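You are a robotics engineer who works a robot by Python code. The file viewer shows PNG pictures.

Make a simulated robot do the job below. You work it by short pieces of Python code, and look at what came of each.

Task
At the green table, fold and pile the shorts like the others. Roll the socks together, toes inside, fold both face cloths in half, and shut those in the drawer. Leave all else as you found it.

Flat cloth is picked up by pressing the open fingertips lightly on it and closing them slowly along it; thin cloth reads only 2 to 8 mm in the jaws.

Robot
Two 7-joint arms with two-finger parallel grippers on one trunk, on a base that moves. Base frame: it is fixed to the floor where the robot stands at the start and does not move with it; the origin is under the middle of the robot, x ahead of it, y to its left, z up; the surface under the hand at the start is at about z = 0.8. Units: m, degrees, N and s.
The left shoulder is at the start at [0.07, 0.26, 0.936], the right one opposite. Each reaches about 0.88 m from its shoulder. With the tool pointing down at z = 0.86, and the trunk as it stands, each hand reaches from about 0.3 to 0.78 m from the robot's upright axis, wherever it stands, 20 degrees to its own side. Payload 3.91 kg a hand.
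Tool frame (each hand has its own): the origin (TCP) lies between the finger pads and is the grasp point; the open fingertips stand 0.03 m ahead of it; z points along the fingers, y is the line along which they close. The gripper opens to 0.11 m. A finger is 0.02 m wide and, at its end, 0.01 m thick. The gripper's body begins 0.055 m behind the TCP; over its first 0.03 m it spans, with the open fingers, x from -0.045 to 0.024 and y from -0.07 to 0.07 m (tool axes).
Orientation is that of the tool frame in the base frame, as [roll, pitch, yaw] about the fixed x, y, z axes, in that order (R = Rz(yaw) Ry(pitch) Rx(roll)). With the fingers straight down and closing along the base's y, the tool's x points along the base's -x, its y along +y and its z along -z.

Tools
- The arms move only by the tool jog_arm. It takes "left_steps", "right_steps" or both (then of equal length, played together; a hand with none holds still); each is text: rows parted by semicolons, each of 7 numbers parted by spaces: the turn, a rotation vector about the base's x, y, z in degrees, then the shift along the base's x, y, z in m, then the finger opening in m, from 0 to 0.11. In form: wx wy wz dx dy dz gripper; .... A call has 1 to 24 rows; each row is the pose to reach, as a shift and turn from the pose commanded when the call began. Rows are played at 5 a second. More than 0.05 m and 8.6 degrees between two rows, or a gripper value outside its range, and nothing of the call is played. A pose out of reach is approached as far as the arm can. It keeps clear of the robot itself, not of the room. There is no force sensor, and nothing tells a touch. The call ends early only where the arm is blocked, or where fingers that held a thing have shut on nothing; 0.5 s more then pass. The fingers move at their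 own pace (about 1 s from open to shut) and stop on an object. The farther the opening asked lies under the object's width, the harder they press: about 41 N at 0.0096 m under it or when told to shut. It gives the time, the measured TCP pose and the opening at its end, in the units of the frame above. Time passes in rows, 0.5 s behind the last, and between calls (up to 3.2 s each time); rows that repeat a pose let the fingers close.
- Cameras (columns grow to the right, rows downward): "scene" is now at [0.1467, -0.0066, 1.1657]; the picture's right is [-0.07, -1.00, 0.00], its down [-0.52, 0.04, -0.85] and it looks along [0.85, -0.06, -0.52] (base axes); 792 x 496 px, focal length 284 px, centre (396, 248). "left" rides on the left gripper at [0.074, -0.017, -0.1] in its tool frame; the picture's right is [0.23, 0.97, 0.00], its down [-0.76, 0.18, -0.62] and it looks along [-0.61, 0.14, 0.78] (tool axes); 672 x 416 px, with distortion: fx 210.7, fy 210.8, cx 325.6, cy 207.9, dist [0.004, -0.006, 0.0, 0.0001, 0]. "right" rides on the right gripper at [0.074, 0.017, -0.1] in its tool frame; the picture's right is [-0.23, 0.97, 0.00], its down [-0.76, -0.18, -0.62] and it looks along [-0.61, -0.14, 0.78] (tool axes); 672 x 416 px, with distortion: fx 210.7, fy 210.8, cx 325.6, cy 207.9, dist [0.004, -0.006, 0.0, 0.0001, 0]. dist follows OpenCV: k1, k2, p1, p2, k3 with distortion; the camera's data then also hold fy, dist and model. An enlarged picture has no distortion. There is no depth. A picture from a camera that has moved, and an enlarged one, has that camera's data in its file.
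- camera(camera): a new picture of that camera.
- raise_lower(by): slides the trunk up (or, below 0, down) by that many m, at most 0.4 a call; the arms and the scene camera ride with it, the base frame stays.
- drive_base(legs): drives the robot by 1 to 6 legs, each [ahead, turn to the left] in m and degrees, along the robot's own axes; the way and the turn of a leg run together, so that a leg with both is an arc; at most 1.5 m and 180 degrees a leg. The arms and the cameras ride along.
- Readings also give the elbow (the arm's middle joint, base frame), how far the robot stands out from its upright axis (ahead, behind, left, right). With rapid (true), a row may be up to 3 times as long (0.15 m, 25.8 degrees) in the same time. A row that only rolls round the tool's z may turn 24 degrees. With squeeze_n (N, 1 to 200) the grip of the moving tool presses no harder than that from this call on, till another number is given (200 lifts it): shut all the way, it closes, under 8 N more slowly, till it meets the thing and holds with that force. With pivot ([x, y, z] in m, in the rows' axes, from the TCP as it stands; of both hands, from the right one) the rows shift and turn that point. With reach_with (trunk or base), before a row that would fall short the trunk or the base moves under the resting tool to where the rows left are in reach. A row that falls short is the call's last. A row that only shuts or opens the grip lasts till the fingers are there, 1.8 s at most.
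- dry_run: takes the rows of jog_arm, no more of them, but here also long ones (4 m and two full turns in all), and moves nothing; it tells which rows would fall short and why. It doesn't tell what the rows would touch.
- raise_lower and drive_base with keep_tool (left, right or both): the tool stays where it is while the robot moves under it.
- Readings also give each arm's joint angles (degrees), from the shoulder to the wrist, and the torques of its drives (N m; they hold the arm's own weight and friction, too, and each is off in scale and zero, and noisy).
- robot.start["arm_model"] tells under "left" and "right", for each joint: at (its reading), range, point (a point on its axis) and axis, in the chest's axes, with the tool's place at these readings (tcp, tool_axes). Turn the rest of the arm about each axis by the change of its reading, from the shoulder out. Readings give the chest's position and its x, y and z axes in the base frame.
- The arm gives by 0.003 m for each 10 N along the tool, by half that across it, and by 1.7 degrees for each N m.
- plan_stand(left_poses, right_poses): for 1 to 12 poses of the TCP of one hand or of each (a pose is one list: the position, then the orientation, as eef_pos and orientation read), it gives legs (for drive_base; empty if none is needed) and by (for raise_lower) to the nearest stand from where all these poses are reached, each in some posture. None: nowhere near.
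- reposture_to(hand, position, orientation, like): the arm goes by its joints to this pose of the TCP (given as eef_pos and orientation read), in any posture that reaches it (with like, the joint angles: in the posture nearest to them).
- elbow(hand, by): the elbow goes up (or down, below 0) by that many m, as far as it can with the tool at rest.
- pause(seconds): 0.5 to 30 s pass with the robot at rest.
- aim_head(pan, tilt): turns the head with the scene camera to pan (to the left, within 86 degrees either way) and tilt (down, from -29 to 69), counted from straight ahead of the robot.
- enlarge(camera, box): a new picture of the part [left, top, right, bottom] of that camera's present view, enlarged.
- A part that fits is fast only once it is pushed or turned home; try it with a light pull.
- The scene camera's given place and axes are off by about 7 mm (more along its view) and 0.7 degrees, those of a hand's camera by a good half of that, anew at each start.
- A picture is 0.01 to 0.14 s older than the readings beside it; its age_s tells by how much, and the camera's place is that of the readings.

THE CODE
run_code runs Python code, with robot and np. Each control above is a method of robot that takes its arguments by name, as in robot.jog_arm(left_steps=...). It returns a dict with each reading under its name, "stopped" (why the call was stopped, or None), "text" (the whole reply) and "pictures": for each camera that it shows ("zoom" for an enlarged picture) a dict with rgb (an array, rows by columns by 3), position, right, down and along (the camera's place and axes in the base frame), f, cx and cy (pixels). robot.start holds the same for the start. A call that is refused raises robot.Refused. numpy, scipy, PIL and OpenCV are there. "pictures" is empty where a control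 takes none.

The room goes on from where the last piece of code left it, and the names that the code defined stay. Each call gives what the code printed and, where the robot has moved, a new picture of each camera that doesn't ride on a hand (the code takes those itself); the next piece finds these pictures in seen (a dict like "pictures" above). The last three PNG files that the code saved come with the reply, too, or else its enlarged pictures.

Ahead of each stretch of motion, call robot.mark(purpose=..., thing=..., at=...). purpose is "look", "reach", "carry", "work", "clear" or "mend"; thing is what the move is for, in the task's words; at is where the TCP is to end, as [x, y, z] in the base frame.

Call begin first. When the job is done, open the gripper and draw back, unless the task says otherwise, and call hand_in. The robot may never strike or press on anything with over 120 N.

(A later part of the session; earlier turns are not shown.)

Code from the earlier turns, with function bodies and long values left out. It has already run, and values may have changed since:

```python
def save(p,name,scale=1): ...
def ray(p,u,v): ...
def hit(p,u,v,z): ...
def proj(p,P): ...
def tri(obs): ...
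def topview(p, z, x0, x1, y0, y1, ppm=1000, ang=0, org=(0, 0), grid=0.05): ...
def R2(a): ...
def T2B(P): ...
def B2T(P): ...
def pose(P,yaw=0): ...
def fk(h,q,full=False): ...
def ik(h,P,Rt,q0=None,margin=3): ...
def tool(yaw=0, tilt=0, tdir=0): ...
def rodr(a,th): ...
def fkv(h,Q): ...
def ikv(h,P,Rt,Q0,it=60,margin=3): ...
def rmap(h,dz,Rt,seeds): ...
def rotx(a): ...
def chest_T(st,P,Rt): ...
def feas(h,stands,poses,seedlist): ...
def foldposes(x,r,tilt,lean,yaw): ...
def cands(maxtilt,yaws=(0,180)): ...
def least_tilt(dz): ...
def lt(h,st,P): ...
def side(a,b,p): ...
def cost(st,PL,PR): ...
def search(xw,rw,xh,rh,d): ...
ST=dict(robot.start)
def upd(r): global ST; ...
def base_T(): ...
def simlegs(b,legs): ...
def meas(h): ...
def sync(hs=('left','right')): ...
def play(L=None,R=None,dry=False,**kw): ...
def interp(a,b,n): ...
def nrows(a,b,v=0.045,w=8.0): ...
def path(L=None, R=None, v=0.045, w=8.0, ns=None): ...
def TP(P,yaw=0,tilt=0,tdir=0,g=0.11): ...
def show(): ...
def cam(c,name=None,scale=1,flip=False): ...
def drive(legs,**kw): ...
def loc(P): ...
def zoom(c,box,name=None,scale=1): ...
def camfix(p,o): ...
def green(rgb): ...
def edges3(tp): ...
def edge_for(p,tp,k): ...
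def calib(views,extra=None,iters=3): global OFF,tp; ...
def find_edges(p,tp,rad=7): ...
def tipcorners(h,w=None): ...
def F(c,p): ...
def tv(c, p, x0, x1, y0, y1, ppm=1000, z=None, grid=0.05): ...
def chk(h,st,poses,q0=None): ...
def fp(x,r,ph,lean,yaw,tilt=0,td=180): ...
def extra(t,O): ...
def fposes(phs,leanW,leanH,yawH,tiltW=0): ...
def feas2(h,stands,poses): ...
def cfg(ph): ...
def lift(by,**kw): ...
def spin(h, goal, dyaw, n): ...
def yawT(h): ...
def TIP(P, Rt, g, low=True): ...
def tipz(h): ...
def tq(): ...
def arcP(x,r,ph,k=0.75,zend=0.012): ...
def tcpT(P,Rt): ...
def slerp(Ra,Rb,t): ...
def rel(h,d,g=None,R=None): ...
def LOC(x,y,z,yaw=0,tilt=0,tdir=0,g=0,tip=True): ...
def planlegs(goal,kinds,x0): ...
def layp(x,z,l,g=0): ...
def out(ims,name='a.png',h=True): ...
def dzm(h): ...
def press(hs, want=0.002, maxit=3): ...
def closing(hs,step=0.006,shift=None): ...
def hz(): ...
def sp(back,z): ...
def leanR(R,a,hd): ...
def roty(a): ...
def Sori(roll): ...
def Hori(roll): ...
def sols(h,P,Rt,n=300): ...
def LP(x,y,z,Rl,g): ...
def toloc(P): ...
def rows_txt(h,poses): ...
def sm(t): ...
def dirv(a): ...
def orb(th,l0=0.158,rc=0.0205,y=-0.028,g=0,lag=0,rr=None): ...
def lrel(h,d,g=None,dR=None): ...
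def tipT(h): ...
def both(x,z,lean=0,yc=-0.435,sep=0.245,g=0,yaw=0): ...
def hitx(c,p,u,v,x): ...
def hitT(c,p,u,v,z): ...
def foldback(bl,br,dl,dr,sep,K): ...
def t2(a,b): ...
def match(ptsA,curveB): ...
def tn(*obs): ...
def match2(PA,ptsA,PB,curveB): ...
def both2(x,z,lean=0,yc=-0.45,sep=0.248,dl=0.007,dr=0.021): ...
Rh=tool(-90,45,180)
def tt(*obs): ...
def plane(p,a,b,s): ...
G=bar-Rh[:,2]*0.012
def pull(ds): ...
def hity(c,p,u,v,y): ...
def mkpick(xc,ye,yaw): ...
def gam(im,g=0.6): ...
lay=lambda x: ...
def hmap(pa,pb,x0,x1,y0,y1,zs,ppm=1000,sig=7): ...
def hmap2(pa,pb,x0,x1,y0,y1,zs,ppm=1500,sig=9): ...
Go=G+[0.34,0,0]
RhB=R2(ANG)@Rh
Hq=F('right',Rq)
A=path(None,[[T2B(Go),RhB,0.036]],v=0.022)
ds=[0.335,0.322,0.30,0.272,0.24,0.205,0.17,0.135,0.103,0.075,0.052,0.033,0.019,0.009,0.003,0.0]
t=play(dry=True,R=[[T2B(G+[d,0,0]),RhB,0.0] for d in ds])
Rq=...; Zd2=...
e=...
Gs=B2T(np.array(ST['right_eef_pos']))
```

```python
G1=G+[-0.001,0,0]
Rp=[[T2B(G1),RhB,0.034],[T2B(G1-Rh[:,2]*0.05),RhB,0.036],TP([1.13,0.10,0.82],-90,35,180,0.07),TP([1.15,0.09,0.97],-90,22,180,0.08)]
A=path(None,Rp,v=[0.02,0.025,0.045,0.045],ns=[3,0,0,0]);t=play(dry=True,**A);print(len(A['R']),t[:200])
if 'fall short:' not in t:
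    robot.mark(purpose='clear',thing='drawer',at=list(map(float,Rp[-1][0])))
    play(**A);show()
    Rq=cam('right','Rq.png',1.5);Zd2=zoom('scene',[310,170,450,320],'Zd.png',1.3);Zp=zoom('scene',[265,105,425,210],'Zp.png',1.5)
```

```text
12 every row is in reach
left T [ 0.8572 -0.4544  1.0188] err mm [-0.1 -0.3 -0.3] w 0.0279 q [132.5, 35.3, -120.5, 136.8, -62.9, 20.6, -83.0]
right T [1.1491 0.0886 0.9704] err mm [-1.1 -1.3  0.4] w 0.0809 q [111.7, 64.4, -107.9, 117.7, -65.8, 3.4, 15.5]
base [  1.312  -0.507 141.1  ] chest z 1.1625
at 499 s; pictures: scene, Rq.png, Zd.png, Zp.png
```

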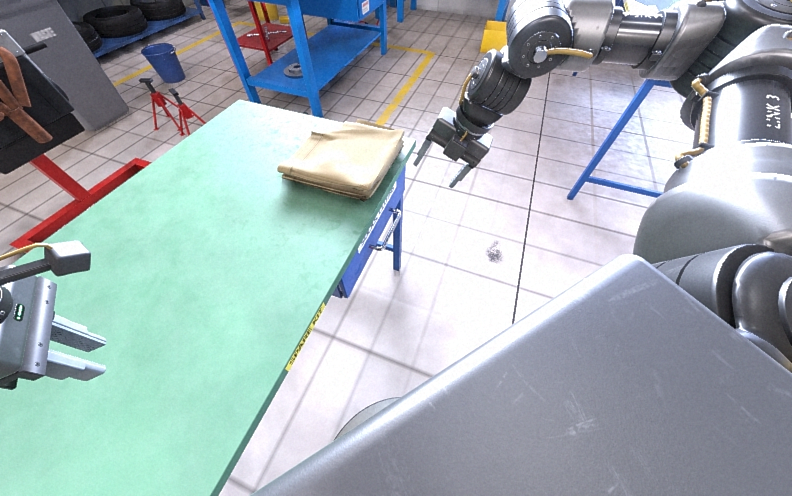

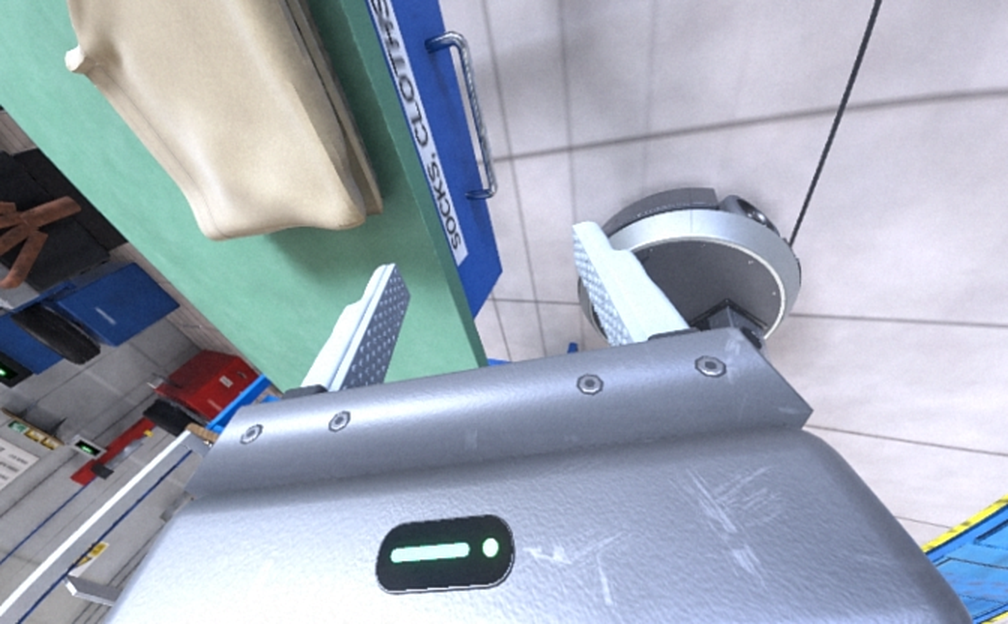

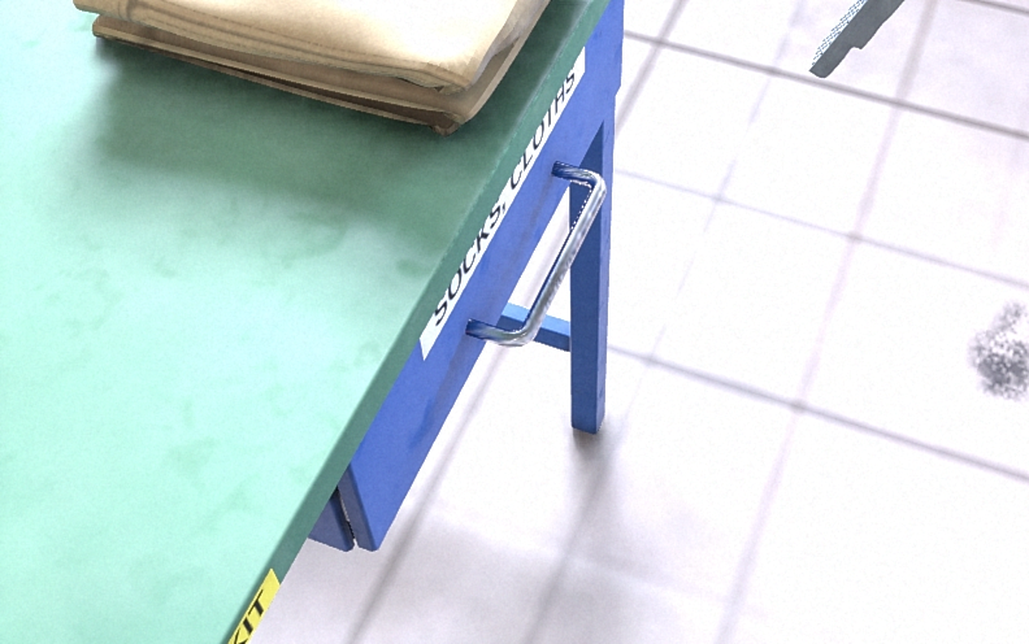

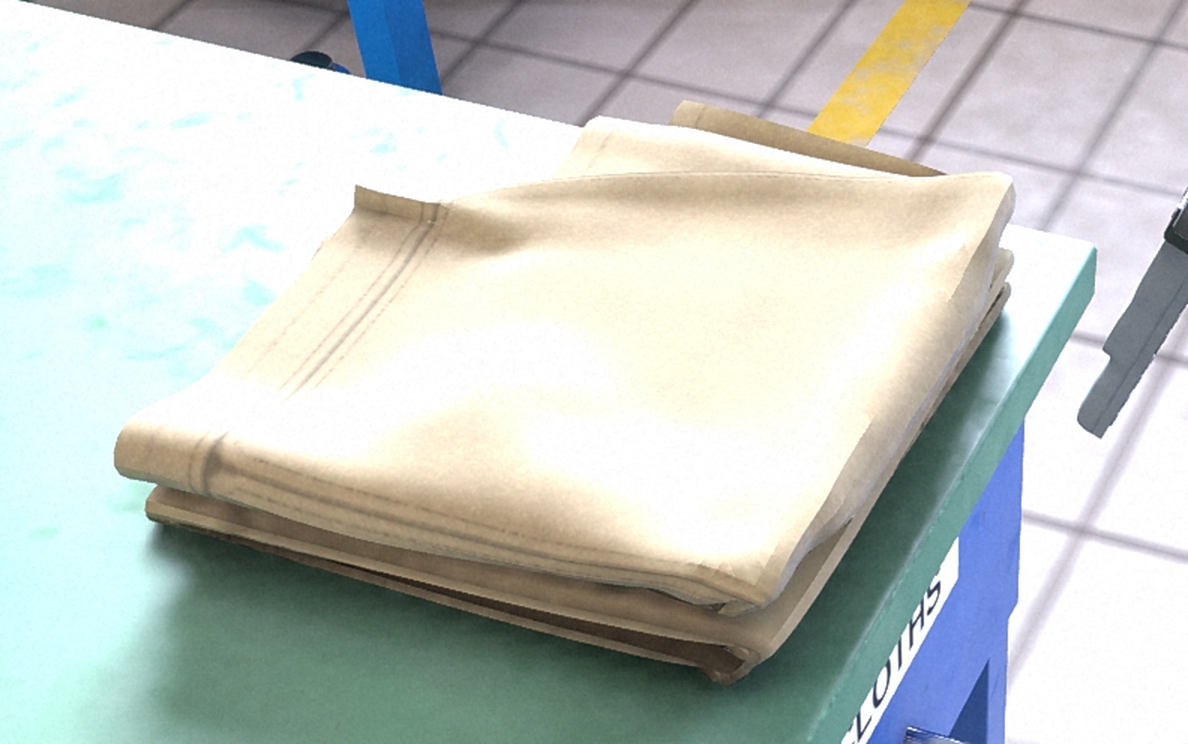

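Request:
hand_in()

```text
Handed in.
```

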